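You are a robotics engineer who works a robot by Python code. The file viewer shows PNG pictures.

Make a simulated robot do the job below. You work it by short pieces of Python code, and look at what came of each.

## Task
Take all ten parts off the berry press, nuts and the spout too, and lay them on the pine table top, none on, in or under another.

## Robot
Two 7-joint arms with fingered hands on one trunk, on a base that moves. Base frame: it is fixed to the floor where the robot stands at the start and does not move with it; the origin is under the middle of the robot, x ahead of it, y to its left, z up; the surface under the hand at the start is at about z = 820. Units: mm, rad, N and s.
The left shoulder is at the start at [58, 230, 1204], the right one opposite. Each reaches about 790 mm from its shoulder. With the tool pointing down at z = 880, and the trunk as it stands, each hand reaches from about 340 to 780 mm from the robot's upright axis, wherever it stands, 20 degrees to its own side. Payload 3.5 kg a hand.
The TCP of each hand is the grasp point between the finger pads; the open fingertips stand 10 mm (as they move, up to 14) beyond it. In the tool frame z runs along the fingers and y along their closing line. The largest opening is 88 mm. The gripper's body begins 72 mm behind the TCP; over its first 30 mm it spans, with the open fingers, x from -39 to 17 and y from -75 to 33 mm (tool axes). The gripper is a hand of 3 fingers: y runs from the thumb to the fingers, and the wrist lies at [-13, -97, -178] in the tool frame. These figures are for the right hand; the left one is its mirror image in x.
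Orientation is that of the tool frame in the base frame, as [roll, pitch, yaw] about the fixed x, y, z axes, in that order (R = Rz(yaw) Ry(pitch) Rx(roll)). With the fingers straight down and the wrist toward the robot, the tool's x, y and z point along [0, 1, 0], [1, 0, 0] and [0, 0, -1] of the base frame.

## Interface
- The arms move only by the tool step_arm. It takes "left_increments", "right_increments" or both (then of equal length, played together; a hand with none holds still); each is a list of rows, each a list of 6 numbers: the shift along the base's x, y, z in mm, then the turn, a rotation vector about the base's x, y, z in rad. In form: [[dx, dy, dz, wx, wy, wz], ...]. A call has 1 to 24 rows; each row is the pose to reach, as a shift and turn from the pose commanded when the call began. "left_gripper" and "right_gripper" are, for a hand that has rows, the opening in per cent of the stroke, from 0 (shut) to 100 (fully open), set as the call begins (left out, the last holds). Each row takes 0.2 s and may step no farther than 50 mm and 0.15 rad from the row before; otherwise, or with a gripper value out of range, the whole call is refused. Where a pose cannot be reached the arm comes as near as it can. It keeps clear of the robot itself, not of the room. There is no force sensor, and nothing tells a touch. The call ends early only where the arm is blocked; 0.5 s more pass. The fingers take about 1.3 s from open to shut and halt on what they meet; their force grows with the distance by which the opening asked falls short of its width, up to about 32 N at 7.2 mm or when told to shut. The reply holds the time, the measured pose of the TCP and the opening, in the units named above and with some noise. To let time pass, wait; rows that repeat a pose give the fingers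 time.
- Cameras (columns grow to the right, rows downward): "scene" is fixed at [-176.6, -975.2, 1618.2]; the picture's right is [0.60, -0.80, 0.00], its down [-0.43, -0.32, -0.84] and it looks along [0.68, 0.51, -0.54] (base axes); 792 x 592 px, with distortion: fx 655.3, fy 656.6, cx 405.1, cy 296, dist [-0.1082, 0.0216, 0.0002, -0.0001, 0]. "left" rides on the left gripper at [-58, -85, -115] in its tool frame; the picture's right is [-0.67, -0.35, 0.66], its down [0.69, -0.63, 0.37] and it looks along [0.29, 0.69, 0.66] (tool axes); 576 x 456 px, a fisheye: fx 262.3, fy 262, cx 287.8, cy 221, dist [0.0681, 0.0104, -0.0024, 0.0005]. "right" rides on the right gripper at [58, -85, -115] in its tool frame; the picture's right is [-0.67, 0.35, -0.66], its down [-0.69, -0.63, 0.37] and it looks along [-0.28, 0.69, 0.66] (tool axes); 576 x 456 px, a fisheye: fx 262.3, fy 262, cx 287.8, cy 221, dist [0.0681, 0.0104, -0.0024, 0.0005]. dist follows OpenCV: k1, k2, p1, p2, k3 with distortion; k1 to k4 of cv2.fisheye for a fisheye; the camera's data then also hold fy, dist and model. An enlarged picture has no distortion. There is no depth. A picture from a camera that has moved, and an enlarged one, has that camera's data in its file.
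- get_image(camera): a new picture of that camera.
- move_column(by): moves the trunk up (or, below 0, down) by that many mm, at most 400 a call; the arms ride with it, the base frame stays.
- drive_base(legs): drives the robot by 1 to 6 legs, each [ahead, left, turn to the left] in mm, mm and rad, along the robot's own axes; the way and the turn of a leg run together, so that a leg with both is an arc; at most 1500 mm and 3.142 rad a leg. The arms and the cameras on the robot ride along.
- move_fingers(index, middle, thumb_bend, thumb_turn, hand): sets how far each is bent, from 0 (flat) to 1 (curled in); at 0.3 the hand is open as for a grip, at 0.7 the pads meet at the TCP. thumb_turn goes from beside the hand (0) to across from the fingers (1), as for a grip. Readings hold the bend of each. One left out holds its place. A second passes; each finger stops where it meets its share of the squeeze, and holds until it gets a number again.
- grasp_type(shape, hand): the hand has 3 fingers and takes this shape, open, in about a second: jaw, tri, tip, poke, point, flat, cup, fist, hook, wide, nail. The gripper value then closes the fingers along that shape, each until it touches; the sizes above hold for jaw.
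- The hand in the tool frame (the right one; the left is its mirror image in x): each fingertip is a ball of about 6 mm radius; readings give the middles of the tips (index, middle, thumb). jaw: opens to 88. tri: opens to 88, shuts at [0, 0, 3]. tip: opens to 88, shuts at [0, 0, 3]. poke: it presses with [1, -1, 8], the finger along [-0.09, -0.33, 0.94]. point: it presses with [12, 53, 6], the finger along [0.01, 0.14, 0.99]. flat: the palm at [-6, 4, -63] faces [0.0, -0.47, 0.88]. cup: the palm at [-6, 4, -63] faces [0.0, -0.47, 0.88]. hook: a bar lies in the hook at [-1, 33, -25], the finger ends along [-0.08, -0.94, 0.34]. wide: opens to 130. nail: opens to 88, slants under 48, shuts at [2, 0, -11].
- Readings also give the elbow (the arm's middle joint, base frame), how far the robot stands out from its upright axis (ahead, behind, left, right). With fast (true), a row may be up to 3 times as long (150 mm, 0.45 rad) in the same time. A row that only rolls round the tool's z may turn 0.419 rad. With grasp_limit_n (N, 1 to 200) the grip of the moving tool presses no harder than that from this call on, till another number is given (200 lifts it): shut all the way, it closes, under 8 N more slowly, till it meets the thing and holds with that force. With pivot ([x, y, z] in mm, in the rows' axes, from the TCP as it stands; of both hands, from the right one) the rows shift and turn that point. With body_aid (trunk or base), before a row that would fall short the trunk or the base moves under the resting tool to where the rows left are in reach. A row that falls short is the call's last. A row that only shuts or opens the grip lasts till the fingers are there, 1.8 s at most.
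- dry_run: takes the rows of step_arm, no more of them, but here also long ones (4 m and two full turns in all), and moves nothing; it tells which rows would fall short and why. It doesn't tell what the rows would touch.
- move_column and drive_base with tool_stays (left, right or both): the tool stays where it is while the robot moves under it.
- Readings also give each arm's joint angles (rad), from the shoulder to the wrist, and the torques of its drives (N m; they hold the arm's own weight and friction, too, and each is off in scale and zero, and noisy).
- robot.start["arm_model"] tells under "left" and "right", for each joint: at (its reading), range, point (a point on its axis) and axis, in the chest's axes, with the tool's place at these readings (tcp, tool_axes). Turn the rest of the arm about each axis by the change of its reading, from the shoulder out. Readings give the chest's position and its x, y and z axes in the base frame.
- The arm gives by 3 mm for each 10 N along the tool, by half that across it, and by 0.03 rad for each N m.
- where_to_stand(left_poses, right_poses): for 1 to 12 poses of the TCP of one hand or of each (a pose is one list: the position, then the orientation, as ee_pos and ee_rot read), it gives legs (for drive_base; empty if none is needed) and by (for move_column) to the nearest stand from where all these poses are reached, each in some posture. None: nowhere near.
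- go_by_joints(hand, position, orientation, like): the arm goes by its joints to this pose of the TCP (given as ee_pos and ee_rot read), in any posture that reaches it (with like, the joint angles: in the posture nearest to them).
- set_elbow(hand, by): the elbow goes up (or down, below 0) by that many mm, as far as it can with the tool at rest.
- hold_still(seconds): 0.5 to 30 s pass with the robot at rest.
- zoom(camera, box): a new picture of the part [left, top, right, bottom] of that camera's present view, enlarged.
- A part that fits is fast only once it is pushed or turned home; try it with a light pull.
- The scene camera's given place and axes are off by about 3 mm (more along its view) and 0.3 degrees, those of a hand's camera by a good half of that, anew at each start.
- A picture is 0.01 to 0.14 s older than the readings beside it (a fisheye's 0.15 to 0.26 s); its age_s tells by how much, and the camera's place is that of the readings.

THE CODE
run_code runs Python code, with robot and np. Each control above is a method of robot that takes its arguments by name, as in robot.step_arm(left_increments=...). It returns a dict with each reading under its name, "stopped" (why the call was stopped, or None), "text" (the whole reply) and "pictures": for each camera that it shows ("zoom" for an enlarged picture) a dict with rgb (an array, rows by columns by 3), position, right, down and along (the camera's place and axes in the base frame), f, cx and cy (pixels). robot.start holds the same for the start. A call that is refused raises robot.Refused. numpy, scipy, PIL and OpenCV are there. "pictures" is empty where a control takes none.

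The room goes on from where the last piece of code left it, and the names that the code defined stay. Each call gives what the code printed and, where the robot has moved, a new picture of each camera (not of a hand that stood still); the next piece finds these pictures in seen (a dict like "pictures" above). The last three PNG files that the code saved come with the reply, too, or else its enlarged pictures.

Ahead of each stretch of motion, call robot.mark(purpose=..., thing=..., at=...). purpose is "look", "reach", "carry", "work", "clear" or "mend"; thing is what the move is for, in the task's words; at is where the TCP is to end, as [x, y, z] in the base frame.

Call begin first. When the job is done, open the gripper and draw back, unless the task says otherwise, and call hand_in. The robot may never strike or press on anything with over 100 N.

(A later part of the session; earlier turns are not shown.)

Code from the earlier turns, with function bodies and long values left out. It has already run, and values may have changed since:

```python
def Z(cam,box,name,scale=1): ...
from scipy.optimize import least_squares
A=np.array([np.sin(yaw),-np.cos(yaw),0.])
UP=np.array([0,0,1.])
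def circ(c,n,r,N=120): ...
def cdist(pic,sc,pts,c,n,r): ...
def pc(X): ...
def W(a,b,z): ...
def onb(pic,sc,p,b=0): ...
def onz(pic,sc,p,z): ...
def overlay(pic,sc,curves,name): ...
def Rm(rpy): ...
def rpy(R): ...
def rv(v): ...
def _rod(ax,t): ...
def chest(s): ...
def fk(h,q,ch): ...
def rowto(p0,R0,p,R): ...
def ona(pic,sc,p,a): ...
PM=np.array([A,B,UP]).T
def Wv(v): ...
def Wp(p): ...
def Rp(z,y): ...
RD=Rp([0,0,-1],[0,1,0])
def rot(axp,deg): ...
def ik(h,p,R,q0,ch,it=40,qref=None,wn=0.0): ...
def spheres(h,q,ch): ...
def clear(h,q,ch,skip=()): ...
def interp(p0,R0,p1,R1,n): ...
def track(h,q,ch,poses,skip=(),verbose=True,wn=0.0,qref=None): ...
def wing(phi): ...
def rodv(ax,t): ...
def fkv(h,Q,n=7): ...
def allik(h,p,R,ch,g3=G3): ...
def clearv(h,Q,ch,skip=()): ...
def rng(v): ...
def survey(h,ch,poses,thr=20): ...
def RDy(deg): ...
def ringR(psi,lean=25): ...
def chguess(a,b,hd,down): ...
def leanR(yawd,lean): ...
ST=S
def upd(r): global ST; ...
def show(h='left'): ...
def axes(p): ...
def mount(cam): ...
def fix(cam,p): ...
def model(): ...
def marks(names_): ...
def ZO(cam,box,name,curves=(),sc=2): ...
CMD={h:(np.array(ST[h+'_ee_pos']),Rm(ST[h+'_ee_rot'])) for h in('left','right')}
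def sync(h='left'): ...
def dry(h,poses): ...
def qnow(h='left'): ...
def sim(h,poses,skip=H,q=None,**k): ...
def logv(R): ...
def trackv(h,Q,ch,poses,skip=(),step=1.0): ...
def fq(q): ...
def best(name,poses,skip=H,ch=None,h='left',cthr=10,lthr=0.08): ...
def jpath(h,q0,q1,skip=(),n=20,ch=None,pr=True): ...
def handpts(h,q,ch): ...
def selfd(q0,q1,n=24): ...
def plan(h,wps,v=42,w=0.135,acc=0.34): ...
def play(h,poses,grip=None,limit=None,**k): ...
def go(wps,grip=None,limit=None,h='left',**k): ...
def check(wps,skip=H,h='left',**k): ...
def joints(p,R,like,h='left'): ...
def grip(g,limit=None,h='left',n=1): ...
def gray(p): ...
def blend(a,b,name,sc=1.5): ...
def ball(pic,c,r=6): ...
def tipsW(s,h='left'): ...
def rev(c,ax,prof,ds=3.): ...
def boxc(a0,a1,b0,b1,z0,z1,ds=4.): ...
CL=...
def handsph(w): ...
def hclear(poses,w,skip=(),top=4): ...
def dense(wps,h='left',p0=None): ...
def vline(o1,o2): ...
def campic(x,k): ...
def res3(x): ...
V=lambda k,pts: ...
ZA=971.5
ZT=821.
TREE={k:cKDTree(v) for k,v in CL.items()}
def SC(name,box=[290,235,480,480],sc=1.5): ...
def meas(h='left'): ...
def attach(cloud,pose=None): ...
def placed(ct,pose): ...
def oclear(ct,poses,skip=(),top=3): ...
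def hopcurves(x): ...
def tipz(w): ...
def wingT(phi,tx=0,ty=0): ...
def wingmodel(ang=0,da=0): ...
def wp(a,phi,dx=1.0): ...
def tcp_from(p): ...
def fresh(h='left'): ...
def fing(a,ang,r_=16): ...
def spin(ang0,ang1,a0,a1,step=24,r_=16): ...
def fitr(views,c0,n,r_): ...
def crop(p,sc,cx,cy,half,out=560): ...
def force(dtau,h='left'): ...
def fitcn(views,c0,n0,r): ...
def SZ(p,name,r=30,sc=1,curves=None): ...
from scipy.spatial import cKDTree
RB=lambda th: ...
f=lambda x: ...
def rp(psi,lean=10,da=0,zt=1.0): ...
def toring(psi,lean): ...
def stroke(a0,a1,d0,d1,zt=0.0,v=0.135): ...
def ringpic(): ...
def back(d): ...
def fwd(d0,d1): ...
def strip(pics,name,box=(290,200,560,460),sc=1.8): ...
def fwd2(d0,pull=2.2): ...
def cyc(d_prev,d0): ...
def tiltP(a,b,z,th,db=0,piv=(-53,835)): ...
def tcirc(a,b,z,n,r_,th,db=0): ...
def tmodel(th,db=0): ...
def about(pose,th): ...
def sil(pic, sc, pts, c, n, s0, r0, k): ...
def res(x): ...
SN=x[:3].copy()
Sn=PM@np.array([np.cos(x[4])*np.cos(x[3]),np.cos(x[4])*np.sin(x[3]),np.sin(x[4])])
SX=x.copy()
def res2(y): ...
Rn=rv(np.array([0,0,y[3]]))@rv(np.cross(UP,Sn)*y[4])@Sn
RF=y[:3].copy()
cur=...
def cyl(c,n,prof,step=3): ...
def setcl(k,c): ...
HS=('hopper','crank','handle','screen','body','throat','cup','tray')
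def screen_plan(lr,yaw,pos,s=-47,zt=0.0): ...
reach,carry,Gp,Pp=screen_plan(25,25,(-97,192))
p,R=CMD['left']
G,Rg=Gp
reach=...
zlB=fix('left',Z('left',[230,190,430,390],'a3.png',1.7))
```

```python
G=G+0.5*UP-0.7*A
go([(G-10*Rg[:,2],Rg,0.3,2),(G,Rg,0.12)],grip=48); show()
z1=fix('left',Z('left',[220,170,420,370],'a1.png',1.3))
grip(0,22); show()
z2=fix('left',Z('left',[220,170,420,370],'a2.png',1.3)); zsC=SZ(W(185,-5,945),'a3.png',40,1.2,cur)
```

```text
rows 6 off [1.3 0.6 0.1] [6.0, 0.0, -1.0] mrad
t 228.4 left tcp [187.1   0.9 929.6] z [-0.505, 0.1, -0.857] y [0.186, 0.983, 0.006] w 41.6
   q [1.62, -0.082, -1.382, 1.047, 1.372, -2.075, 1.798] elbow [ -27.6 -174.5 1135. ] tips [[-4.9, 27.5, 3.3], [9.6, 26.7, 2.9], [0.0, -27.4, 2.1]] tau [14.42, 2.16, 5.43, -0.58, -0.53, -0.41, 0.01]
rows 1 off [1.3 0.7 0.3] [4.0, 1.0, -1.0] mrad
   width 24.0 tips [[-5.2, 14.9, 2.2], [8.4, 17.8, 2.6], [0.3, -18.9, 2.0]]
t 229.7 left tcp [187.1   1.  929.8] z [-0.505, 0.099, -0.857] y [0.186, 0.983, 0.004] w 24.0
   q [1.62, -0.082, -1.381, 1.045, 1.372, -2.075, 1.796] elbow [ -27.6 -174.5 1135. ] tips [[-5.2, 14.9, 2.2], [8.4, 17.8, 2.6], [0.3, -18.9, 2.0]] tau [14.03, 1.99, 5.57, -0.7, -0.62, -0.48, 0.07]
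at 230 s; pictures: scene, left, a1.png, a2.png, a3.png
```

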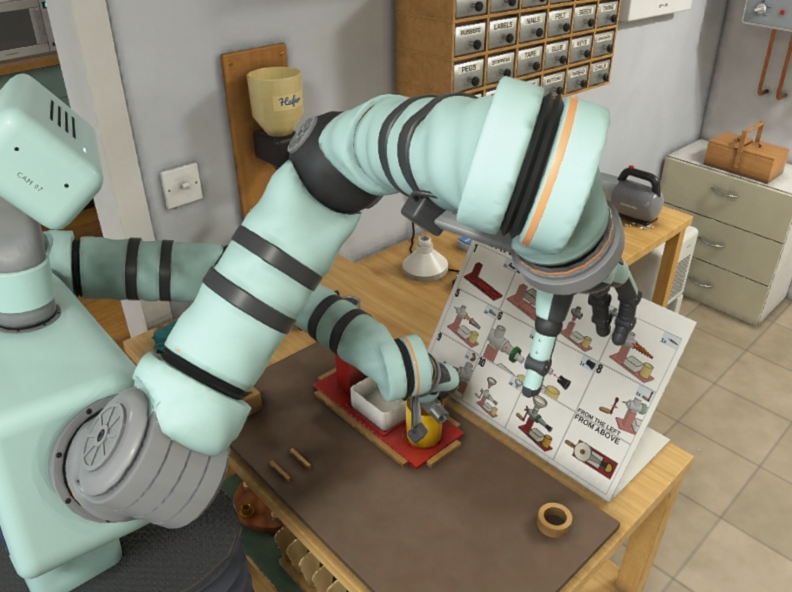

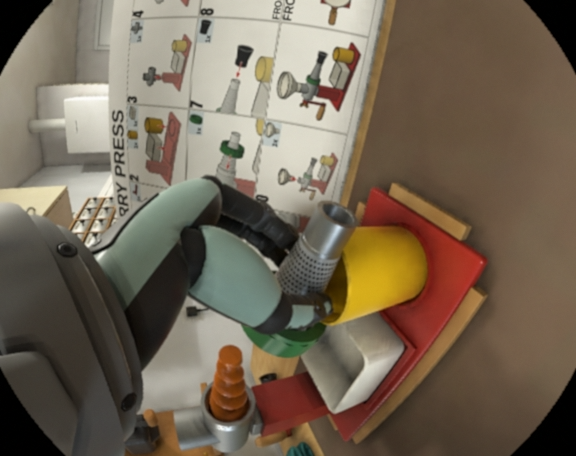

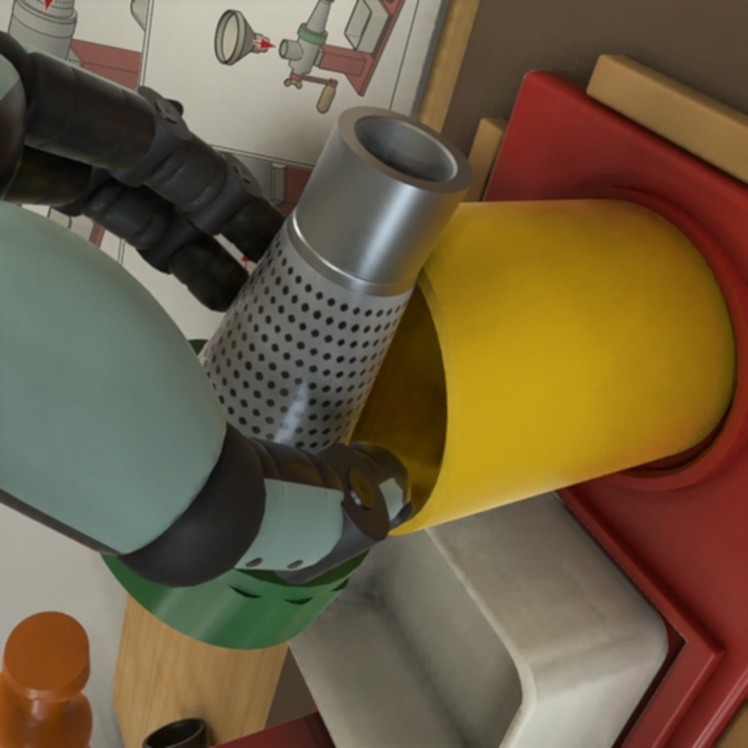

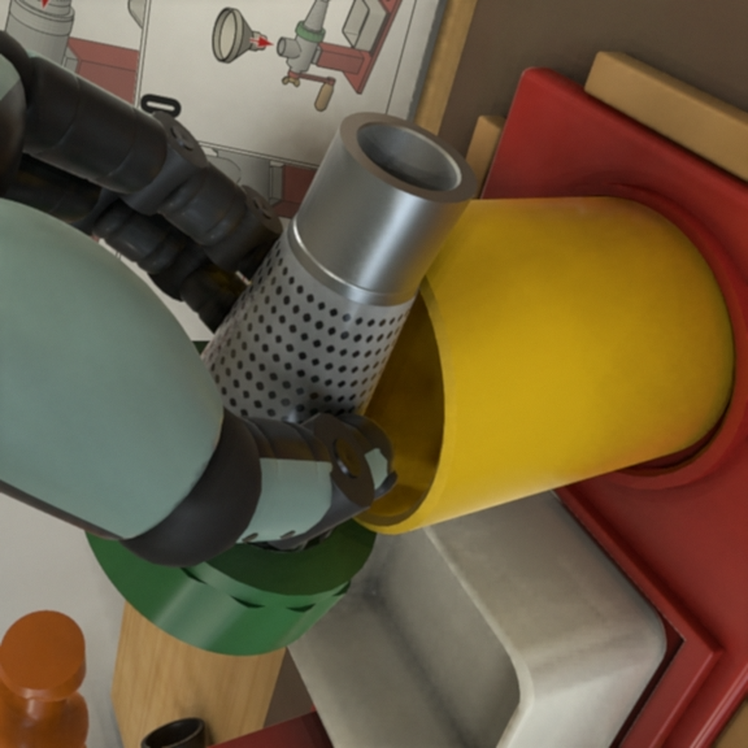

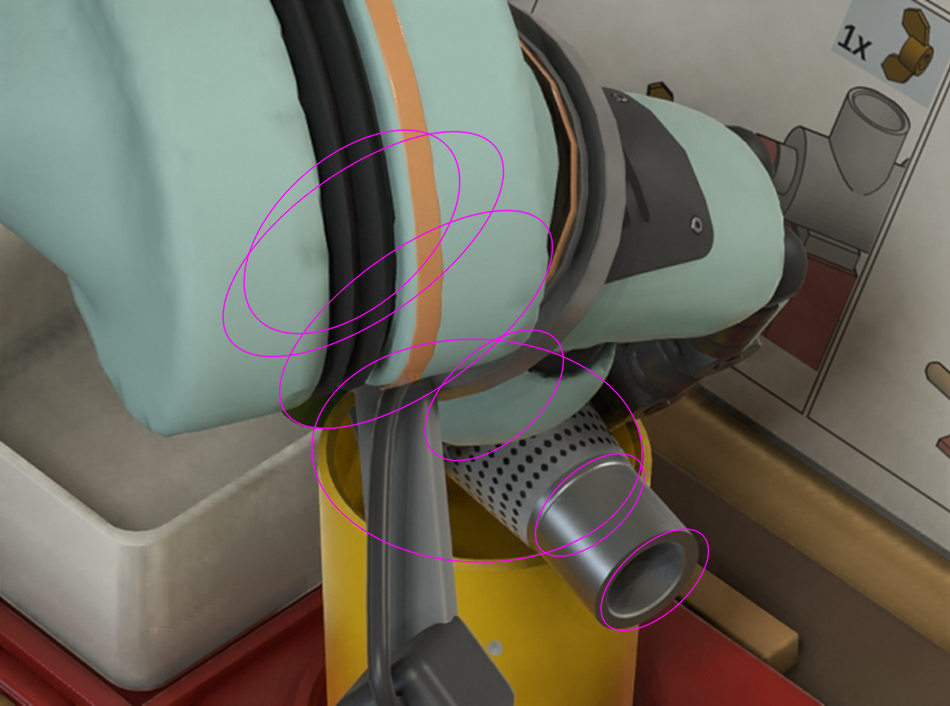

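```python
P,Rp=Pp; ct=attach(np.r_[CL['screen'],CL['ring']]); TREE.pop('screen'); TREE.pop('ring')
carry=[(G+26*UP,Rg,0.25,8),(G+62*UP+18*A,rot([0,1,0],-6)@Rg,0.6,20),(W(160,30,1075),RD,0.75,50),(W(-10,98,1075),leanR(15,35),0.75,50),(P+85*UP,Rp,0.7,30),(P+36*UP,Rp,0.45)]
r=check(carry,HS); D_=dense(carry); hc=hclear(D_[3:],26,('hopper',),4); oc=oclear(ct,D_[5:],('hopper',),4); print(hc,oc)
if r['e'][0]<2 and hc[0][0][0]>=12 and oc[0][0][0]>=6:
    robot.mark(purpose='carry',thing='screen and ring nut',at=P.tolist())
    go(carry); show(); print(pc(fresh()[0]),pc(CMD['left'][0]))
    z2=fix('left',Z('left',[200,170,420,400],'a2.png',1.6)); zsC=SZ(P+36*UP,'a3.png',36,1.4)
```

```text
rows 25 e 0 lim 0.32 vmax 0.09 (52, 'wrist', 'shirt') [0.8 0.7 -0.7 1.2 1.0 -0.3 1.4] | every row is in reach
[((29, 'index', 0), 'cup'), ((55, 'middle', 0), 'auger'), ((57, 'wrist', 89), 'shirt'), ((59, 'flange', 89), 'wing')] [((20, 0), 'auger'), ((21, 0), 'cup'), ((31, 41), 'body'), ((32, 87), 'table')]
rows 25 off [ 0.1  1.9 -1.7] [-0.0, 3.0, 3.0] mrad
t 236.6 left tcp [-96.5 194.1 903.7] z [0.819, 0.385, -0.425] y [-0.425, 0.905, 0.001] w 20.5
   q [0.89, 0.726, -0.819, 1.196, 0.801, -0.255, 1.693] elbow [-321.9 -228.4 1026.7] tips [[-5.9, 13.9, 3.1], [8.3, 17.1, 3.6], [-1.0, -17.6, 1.9]] tau [14.7, 4.44, 6.24, 1.83, -0.26, 0.35, 0.07]
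[-97.9 194.  905.6] [-96.6 192.2 905.4]
at 237 s; pictures: scene, left, a2.png, a3.png
```

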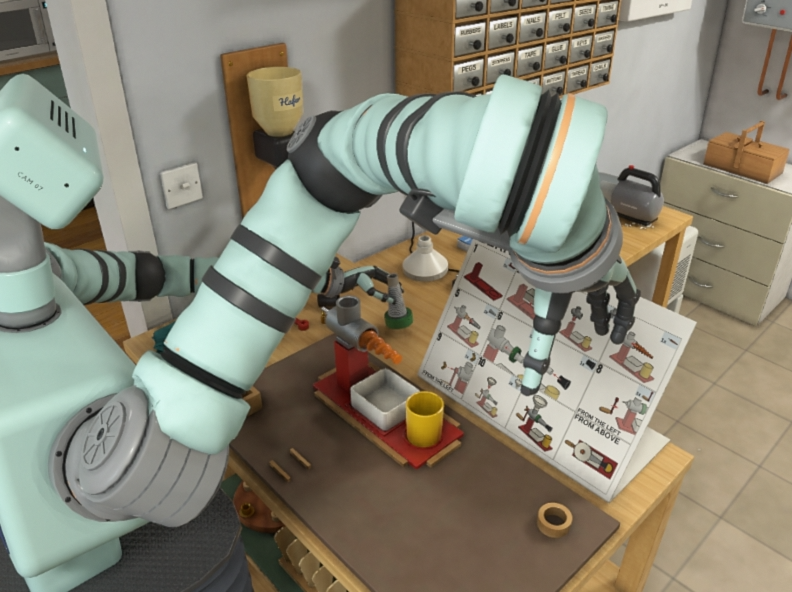

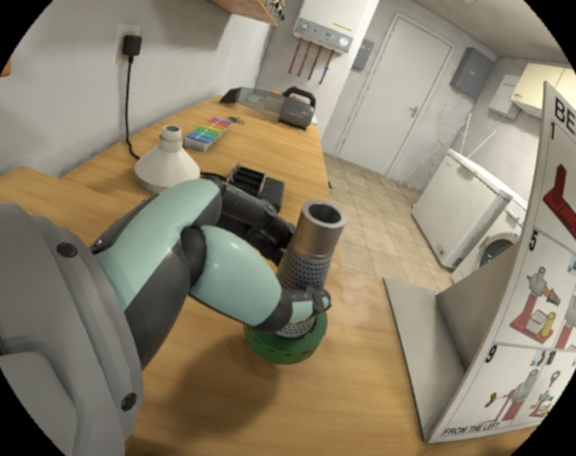

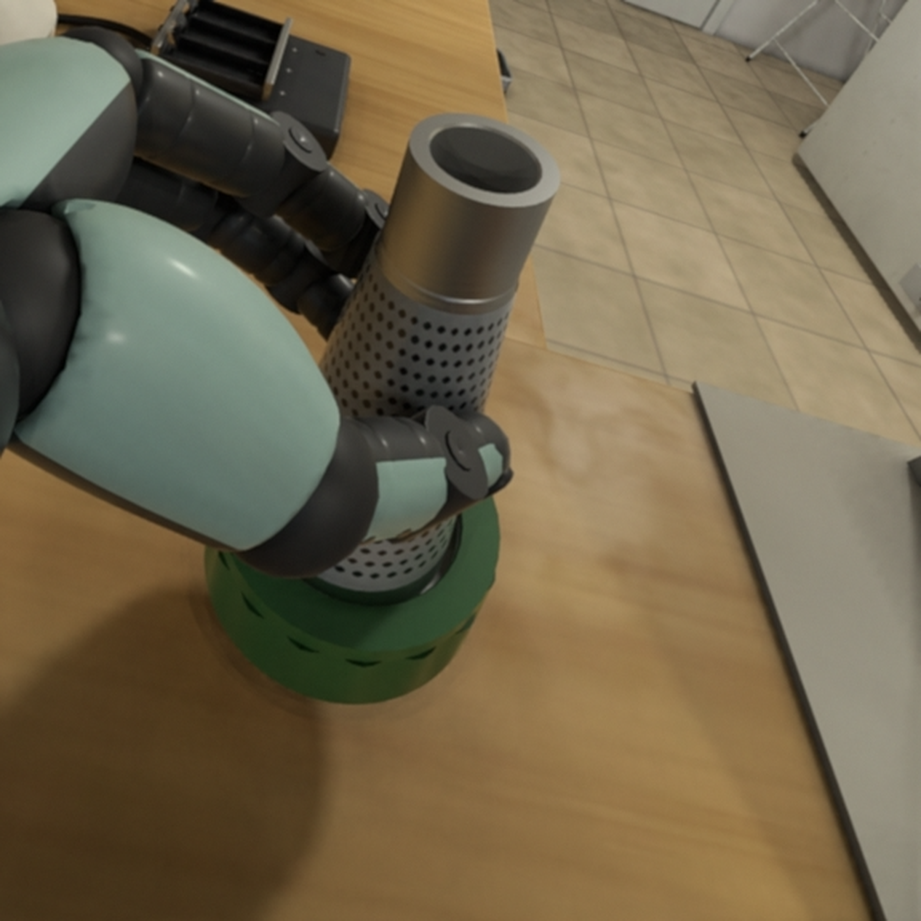

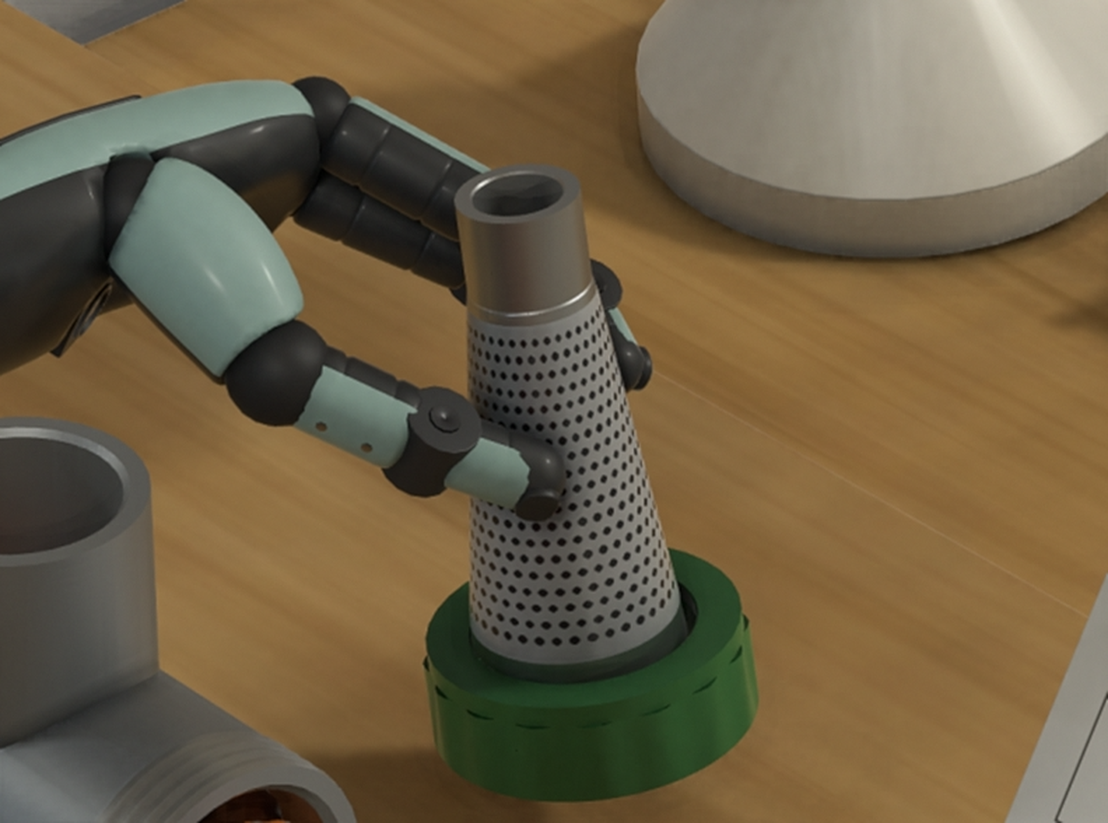

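```python
nose_l=[(410,143),(425,120),(460,113),(505,122),(545,148),(559,180),(545,202),(510,208),(465,198),(425,172)]
nose_s=[(455,200),(470,178),(505,166),(545,165),(575,175),(581,190),(565,210),(520,222),(478,221)]
rt_s=[(427,640),(440,610),(445,680),(490,700),(560,707),(640,695),(705,665),(738,625),(738,590),(710,560),(675,549)]
rt_l=[(228,560),(255,595),(300,630),(355,648),(415,645),(465,615),(495,570),(498,525)]
rb_s=[(438,750),(465,780),(520,798),(590,801),(660,785),(720,755),(757,705)]
rb_l=[(210,595),(235,645),(285,687),(345,703),(410,692),(455,655)]
def res(x):
    c=x[:3]; n=np.array([x[3],x[4],1.]); n/=np.linalg.norm(n); cr=c-x[5]*n+np.array([x[6],x[7],0])
    return np.r_[cdist(z2,1.6,nose_l,c,n,11.3),cdist(zsC,1.4,nose_s,c,n,11.3),cdist(zsC,1.4,rt_s,cr,n,29),cdist(z2,1.6,rt_l,cr,n,29),cdist(zsC,1.4,rb_s,cr-x[8]*n,n,30.2),cdist(z2,1.6,rb_l,cr-x[8]*n,n,30.2),
      sil(zsC,1.4,[(468,340),(469,450),(470,620),(605,305),(640,440),(680,595)],c,n,-20,11.5,-SX[8]),sil(z2,1.6,[(378,250),(325,352),(510,320),(485,400)],c,n,-20,11.5,-SX[8]),0.3*x[6:8]]
s_=least_squares(res,np.r_[P+(36+47)*UP,0,0,88,0,0,18.5]); x=s_.x; n=np.array([x[3],x[4],1.]); n/=np.linalg.norm(n)
print(pc(x[:3]),np.degrees(PM.T@n)[:2],x[5:],np.abs(s_.fun).max(),s_.fun.std(),SX[8])
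pf,Rf=fresh(); NT=(x[:3]-pf)@Rf; nT=n@Rf; print(NT,nT*100)
```

```text
[-103.   189.2  949.8] [-6.7 -2.1] [87.5  2.2 -0.6 18.2] 1.374482493173834 0.5019948785523579 0.10988948713235068
[-37.1  -2.2 -24.8] [-84.6   1.6 -53.3]
at 237 s; pictures: none, as the robot has not moved
```

```python
def align(n,m):
    v=np.cross(n,m); s=np.linalg.norm(v); return rv(v/max(s,1e-9)*np.arctan2(s,n@m))
Rn_=align(n,UP)@CMD['left'][1]; Pn=W(-97,191,ZT+94.3)-Rn_@NT; print(pc(Pn),np.degrees(np.arccos(-Rn_[2,2])))
go([(Pn+16*UP,Rn_,0.3,3),(Pn,Rn_,0.1)]); show(); print(pc(fresh()[0]))
SP=W(-97,191,ZT)
cur=[circ(SP+94*UP,UP,11.3),circ(SP+18.3*UP,UP,29),circ(SP,UP,30.2),circ(SP+74*UP,UP,11.5)]
z2=fix('left',ZO('left',[200,170,420,400],'a2.png',cur,1.6)); zsC=SZ(P+0*UP,'a3.png',36,1.4,cur)
```

```text
[-96.9 194.2 870.7] 58.03326081188909
rows 8 off [0.4 0.3 0.9] [2.0, 2.0, -1.0] mrad
t 238.5 left tcp [-96.5 194.4 871.6] z [0.765, 0.365, -0.53] y [-0.421, 0.907, 0.018] w 20.5
   q [0.916, 0.689, -0.885, 1.115, 0.757, -0.283, 1.686] elbow [-309.9 -220.  1027.2] tips [[-5.9, 13.9, 3.1], [8.3, 17.1, 3.6], [-1.0, -17.6, 1.9]] tau [15.57, 4.14, 5.43, 1.49, -0.16, 0.37, 0.02]
[-97.2 194.1 872.9]
at 238 s; pictures: scene, left, a2.png, a3.png
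```

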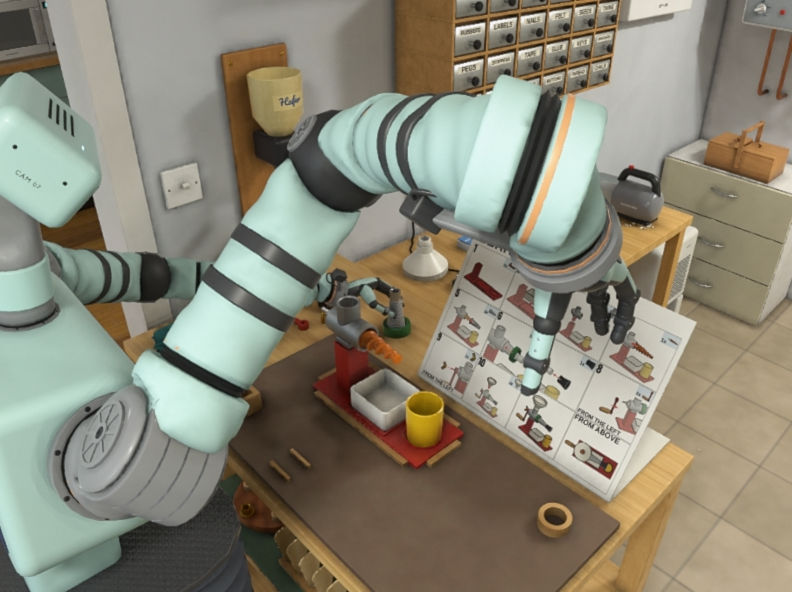

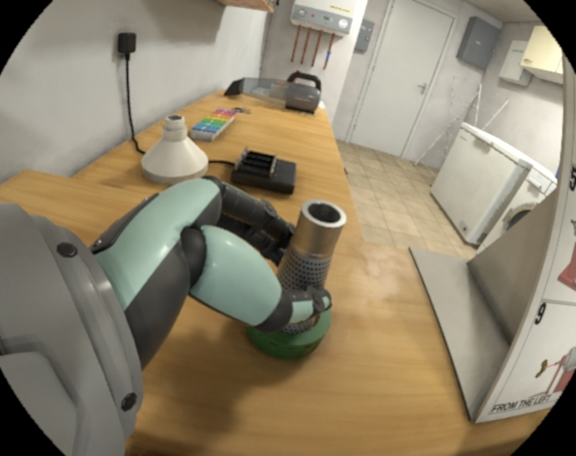

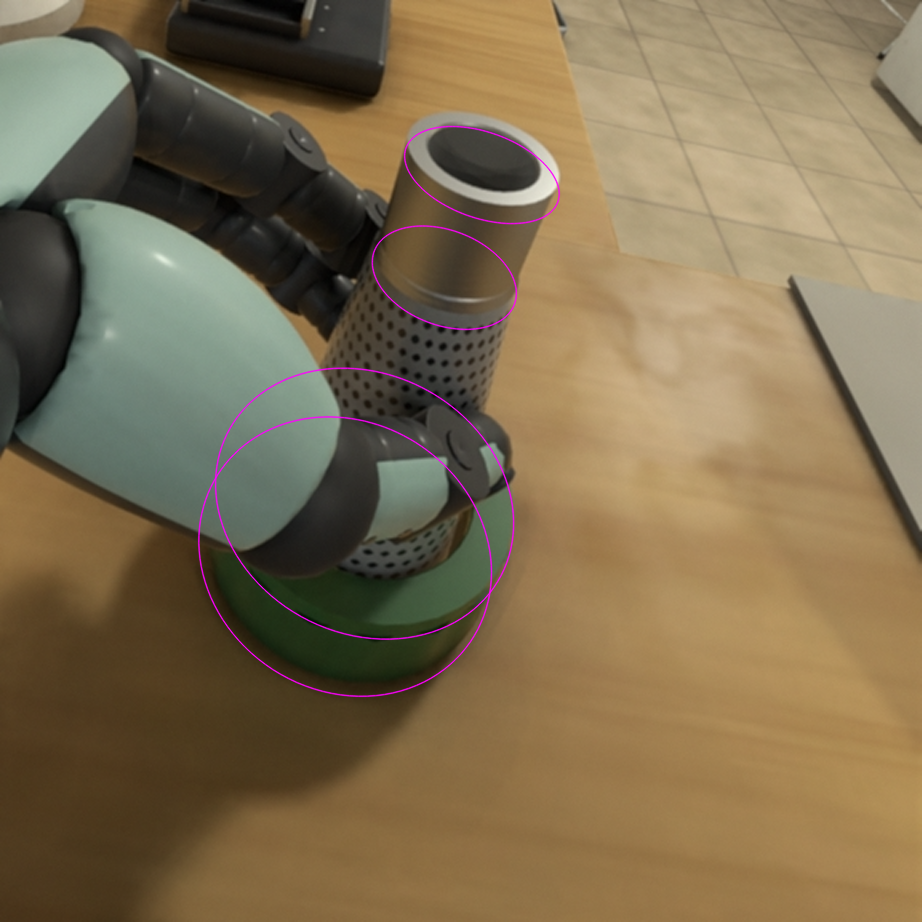

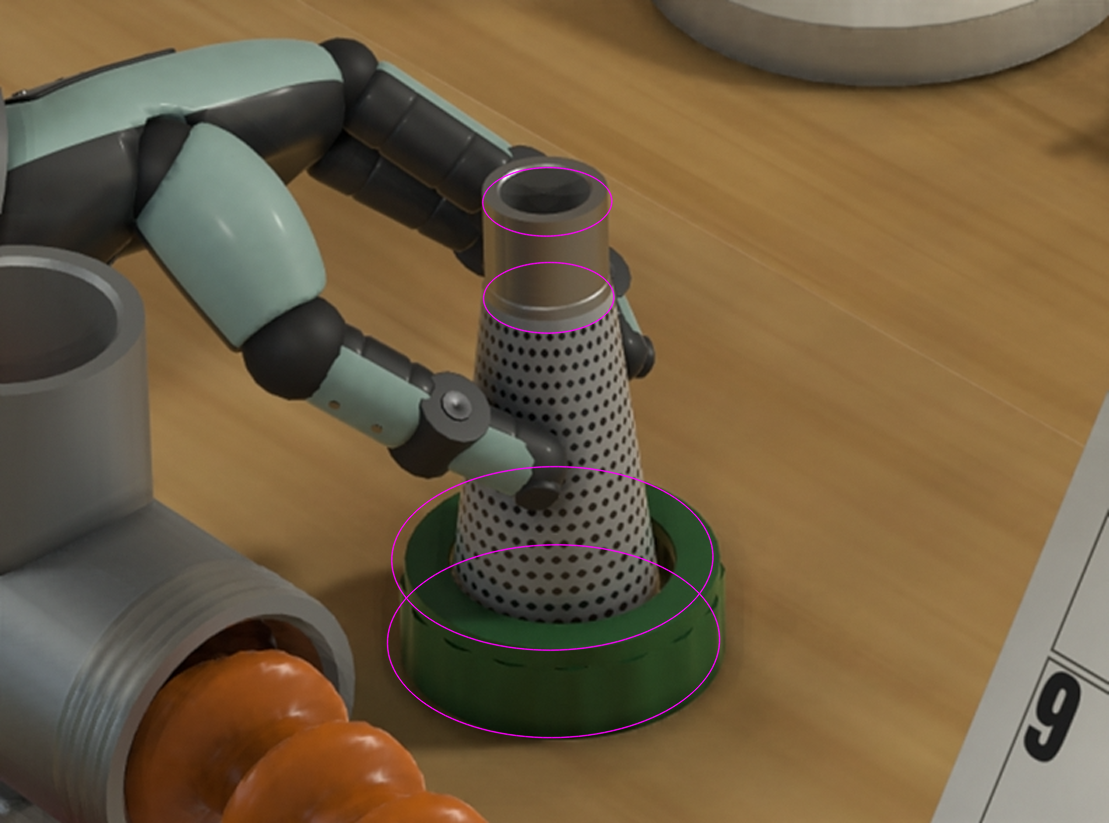

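```python
p,R=CMD['left']
go([(p-2.5*UP,R,0.08)]); show(); print(pc(fresh()[0]))
setcl('screen',cyl(SP+95*UP,UP,[(0,0),(0,11.3),(-20,11.5),(-90,19.5),(-92,23.5),(-95,23.5)])); RP0=W(-95.5,191.7,ZT)
setcl('ring',cyl(RP0+18.3*UP,UP,[(0,22),(0,29),(-3,30.5),(-18.3,30.5)]))
Rr=leanR(25,40); Gr=RP0+15.0*UP-0.5*(leanR(25,90)[:,2])
wps=[(Gr+14*UP,Rr,0.5,5),(Gr,Rr,0.2)]
r=check(wps,HS); hc=hclear(dense(wps),74,('hopper',),5); print(hc)
robot.mark(purpose='clear',thing='screen',at=p.tolist())
grip(86)
cur=[circ(SP+95*UP,UP,11.3),circ(RP0+18.3*UP,UP,29),circ(RP0,UP,30.2)]
z2=fix('left',ZO('left',[200,170,420,400],'a2.png',cur,1.6)); zsC=SZ(P+0*UP,'a3.png',36,1.4,cur)
```

```text
rows 2 off [0.2 0.6 0.7] [2.0, 2.0, -1.0] mrad
t 239.1 left tcp [-96.7 194.8 868.9] z [0.765, 0.365, -0.53] y [-0.421, 0.907, 0.018] w 20.5
   q [0.915, 0.688, -0.887, 1.108, 0.757, -0.274, 1.681] elbow [-306.9 -218.9 1025.1] tips [[-5.9, 13.9, 3.1], [8.3, 17.1, 3.6], [-1.0, -17.6, 1.9]] tau [14.76, 4.98, 5.76, 1.76, -0.24, 0.25, 0.05]
[-99.  193.  870.9]
rows 8 e 0 lim 1.00 vmax 0.07 (37, 'wrist', 'shirt') [1.0 0.6 -1.0 1.0 0.8 -0.6 1.7] | every row is in reach
[((1, 'middle', 8), 'table'), ((6, 'thumb', 8), 'ring'), ((14, 'middle', 8), 'screen'), ((38, 'flange', 8), 'mat'), ((39, 'flange', 0), 'wing')]
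rows 1 off [0.1 0.6 0.9] [2.0, 2.0, -1.0] mrad
   width 76.8 tips [[-5.6, 44.1, 4.7], [8.4, 42.6, 3.5], [-0.1, -44.5, 2.5]]
at 241 s; pictures: scene, left, a2.png, a3.png
```

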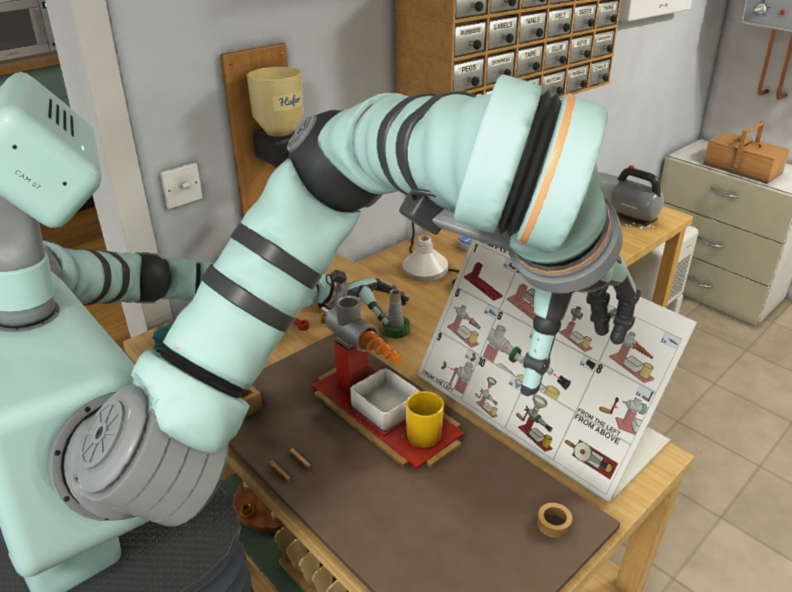

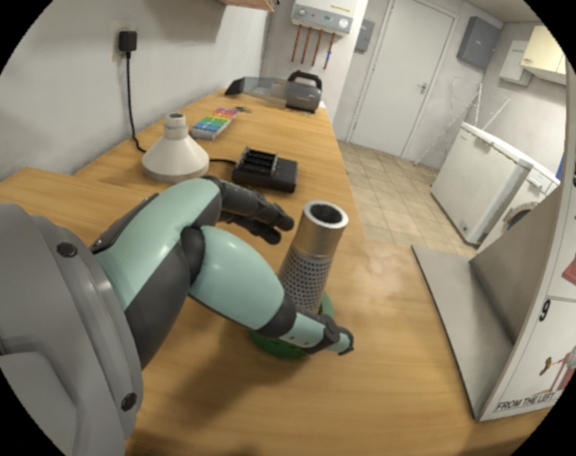

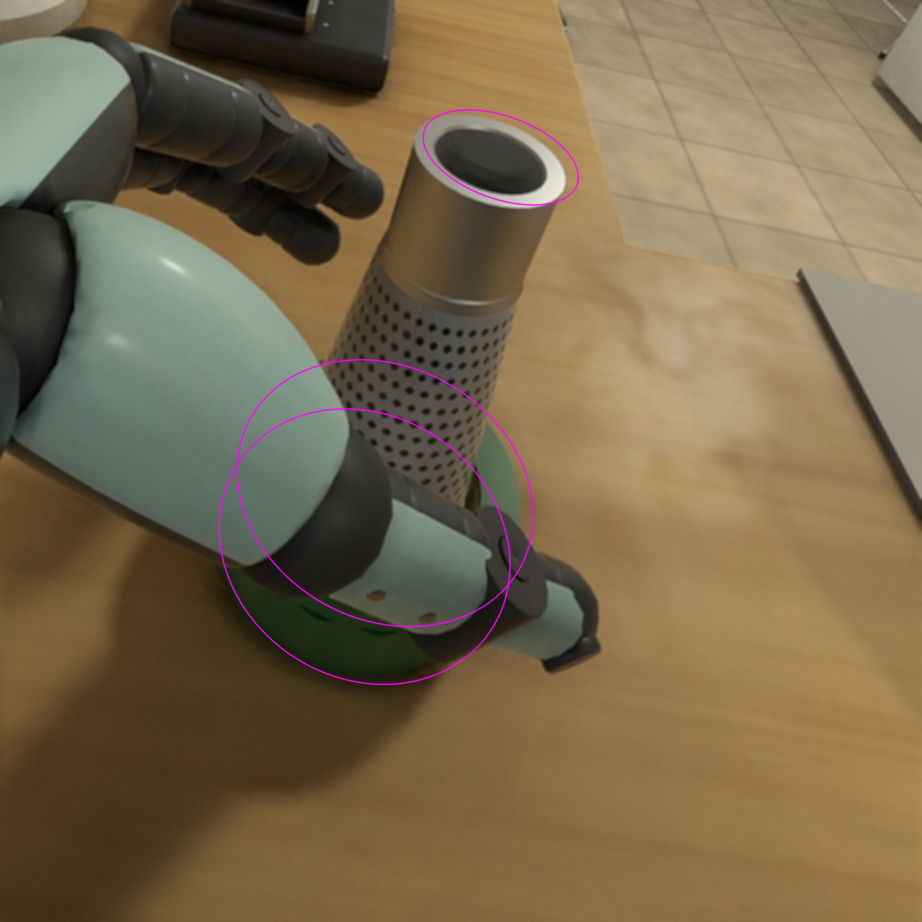

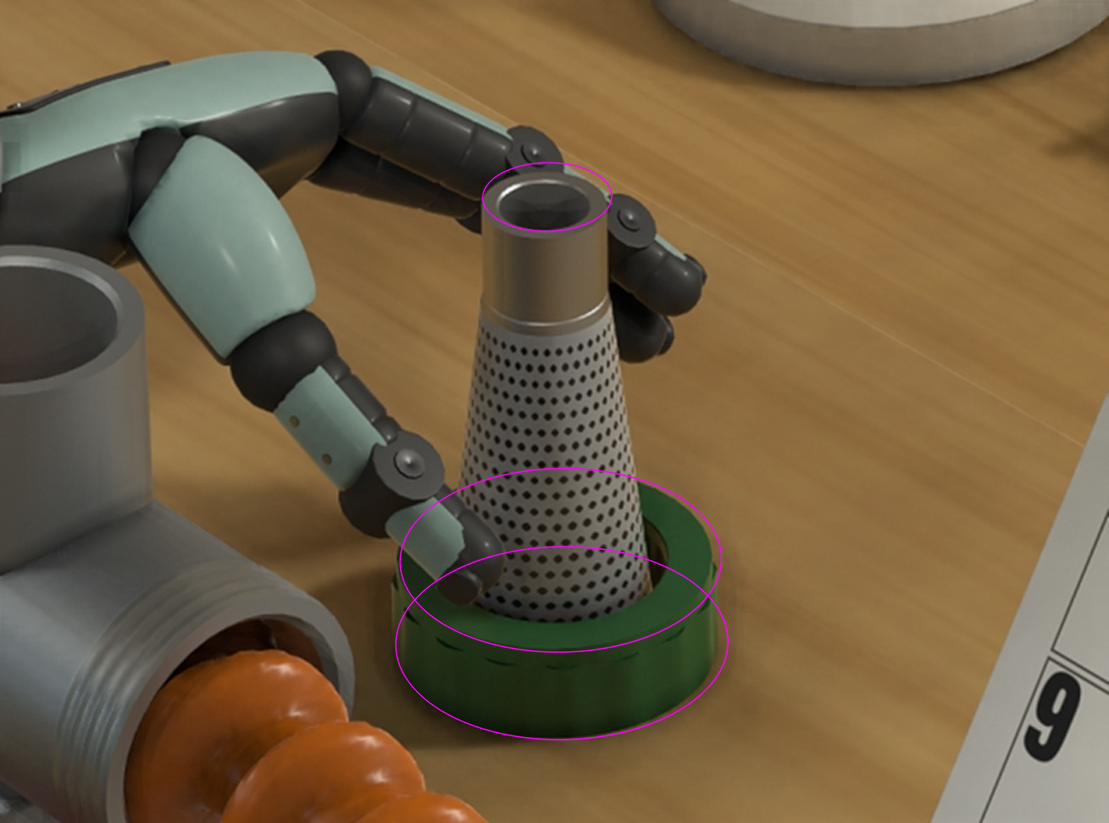

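```python
RP0=W(-96.3,190.8,ZT); SP=W(-97.3,190.7,ZT)
setcl('screen',cyl(SP+93.5*UP,UP,[(0,0),(0,11.3),(-20,11.5),(-89,19.5),(-91,23.5),(-93.5,23.5)]))
setcl('ring',cyl(RP0+18.3*UP,UP,[(0,22),(0,29),(-3,30.5),(-18.3,30.5)]))
Gr=RP0+15.0*UP-0.5*(leanR(25,90)[:,2])
wps=[(Gr+14*UP,Rr,0.5,5),(Gr,Rr,0.2)]
robot.mark(purpose='reach',thing='ring nut',at=Gr.tolist())
go(wps); show(); print(pc(fresh()[0]))
cur=[circ(SP+93.5*UP,UP,11.3),circ(RP0+18.3*UP,UP,29),circ(RP0,UP,30.2)]
z1=fix('left',ZO('left',[200,130,420,380],'a1.png',cur,1.3))
grip(0,14); show(); print([pc(t) for t in tipsW(ST)])
z2=fix('left',ZO('left',[200,130,420,380],'a2.png',cur,1.6)); zsC=SZ(P+0*UP,'a3.png',36,1.4,cur)
```

```text
rows 8 off [-0.  -0.7  1.6] [0.0, 0.0, -3.0] mrad
t 242.7 left tcp [-96.8 189.9 837.6] z [0.583, 0.27, -0.766] y [-0.42, 0.908, 0.0] w 77.2
   q [1.007, 0.656, -0.981, 1.077, 0.817, -0.592, 1.689] elbow [-292.6 -200.3 1039.6] tips [[-5.6, 44.1, 4.7], [8.4, 42.6, 3.5], [-0.1, -44.5, 2.5]] tau [15.11, 3.8, 5.57, 1.08, -0.38, 0.16, 0.1]
[-97.9 190.6 837.6]
rows 1 off [ 0.  -0.6  1.9] [0.0, 0.0, -3.0] mrad
   width 52.1 tips [[-4.0, 29.3, 2.7], [8.9, 31.6, 3.2], [1.0, -34.1, 2.7]]
t 244.6 left tcp [-96.7 190.  837.9] z [0.583, 0.27, -0.766] y [-0.42, 0.908, 0.0] w 52.1
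   q [1.007, 0.656, -0.981, 1.077, 0.815, -0.592, 1.691] elbow [-292.6 -200.3 1039.6] tips [[-4.0, 29.3, 2.7], [8.9, 31.6, 3.2], [1.0, -34.1, 2.7]] tau [15.26, 4.03, 5.39, 1.15, -0.27, 0.11, 0.04]
[array([-104.7,  218.6,  838.4]), array([-114.3,  216.7,  829.7]), array([-81.5, 159.5, 835.2])]
at 245 s; pictures: scene, left, a1.png, a2.png, a3.png
```

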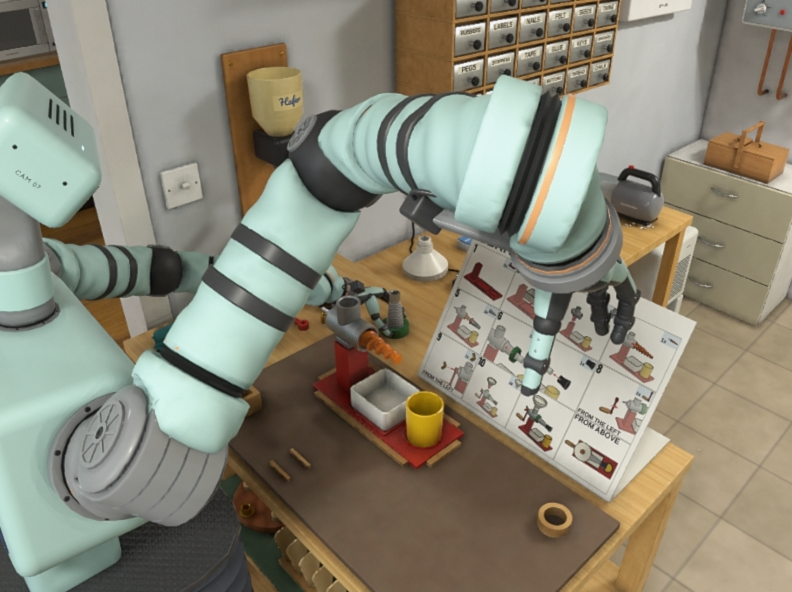

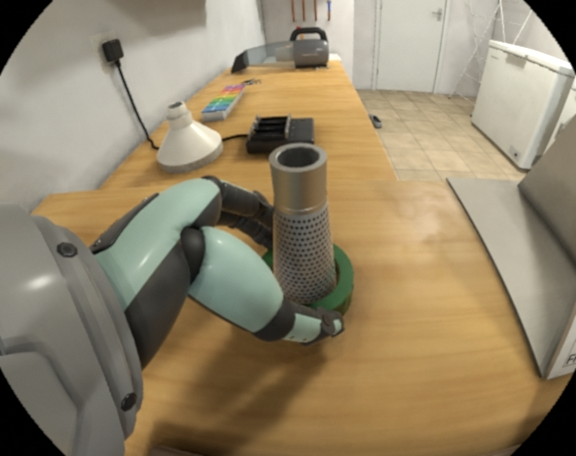

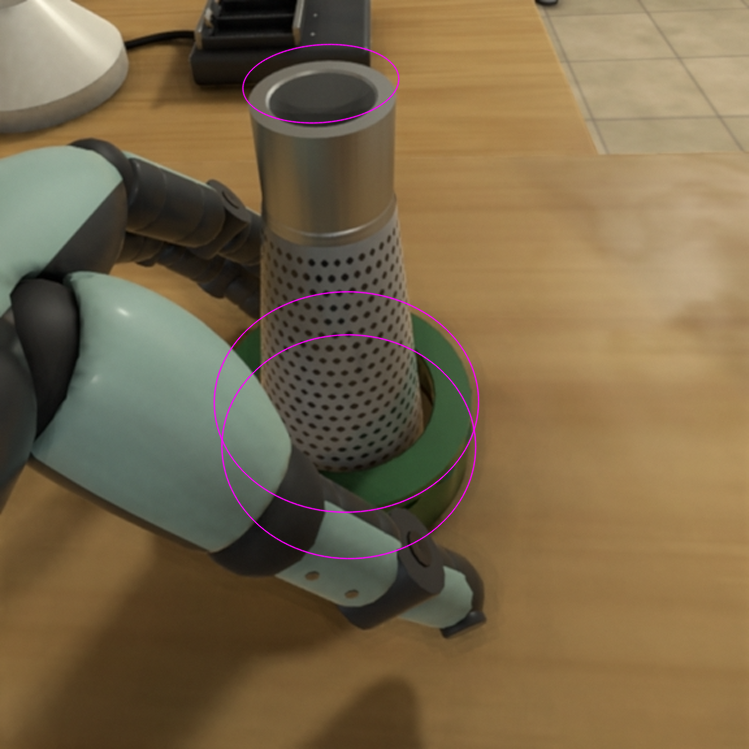

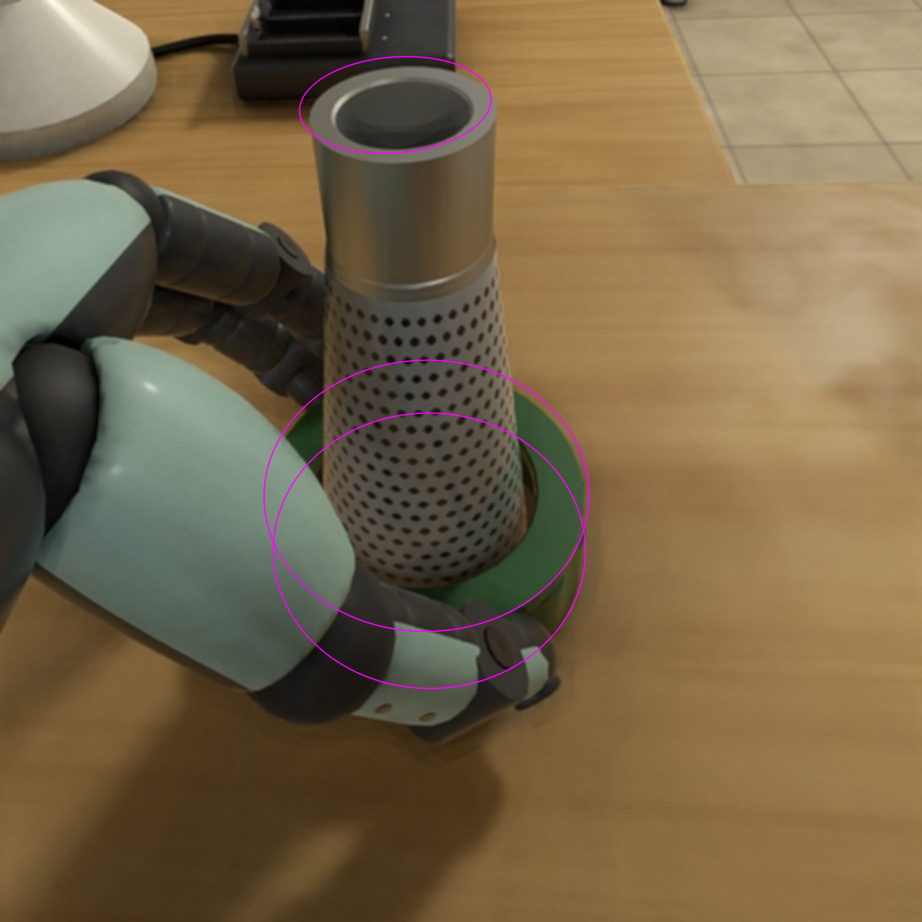

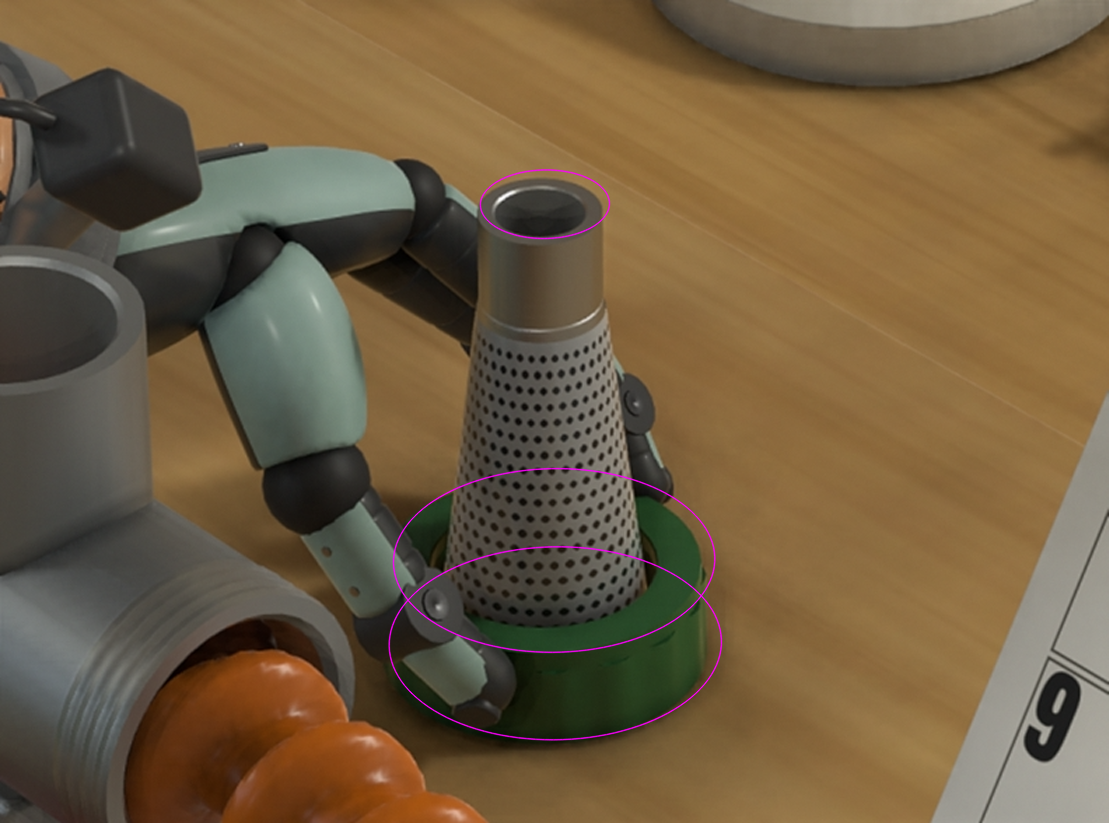

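```python
ct=attach(CL['ring']); TREE.pop('ring',None); p,R=CMD['left']
robot.mark(purpose='carry',thing='ring nut',at=W(-172,165,ZT+15).tolist())
go([(p+45*UP,R,0.25)]); show()
cur=[circ(SP+93*UP,UP,11.3),circ(RP0+(45+18.3)*UP,UP,29),circ(RP0+45*UP,UP,30.2),circ(SP,UP,23.5)]
z2=fix('left',ZO('left',[200,150,420,400],'a2.png',cur,1.4)); zsC=SZ(P+10*UP,'a3.png',36,1.3,cur)
```

```text
rows 5 off [-0.4  1.2  1.3] [2.0, 1.0, -3.0] mrad
t 246.0 left tcp [-97.1 191.8 882.3] z [0.583, 0.271, -0.766] y [-0.42, 0.908, 0.002] w 52.0
   q [1.037, 0.723, -0.948, 1.199, 0.883, -0.714, 1.726] elbow [-307.5 -198.1 1055.4] tips [[-4.9, 30.3, 4.2], [8.9, 31.6, 3.2], [1.0, -34.1, 2.7]] tau [15.96, 4.72, 6.04, 1.06, -0.28, 0.15, -0.01]
at 246 s; pictures: scene, left, a2.png, a3.png
```

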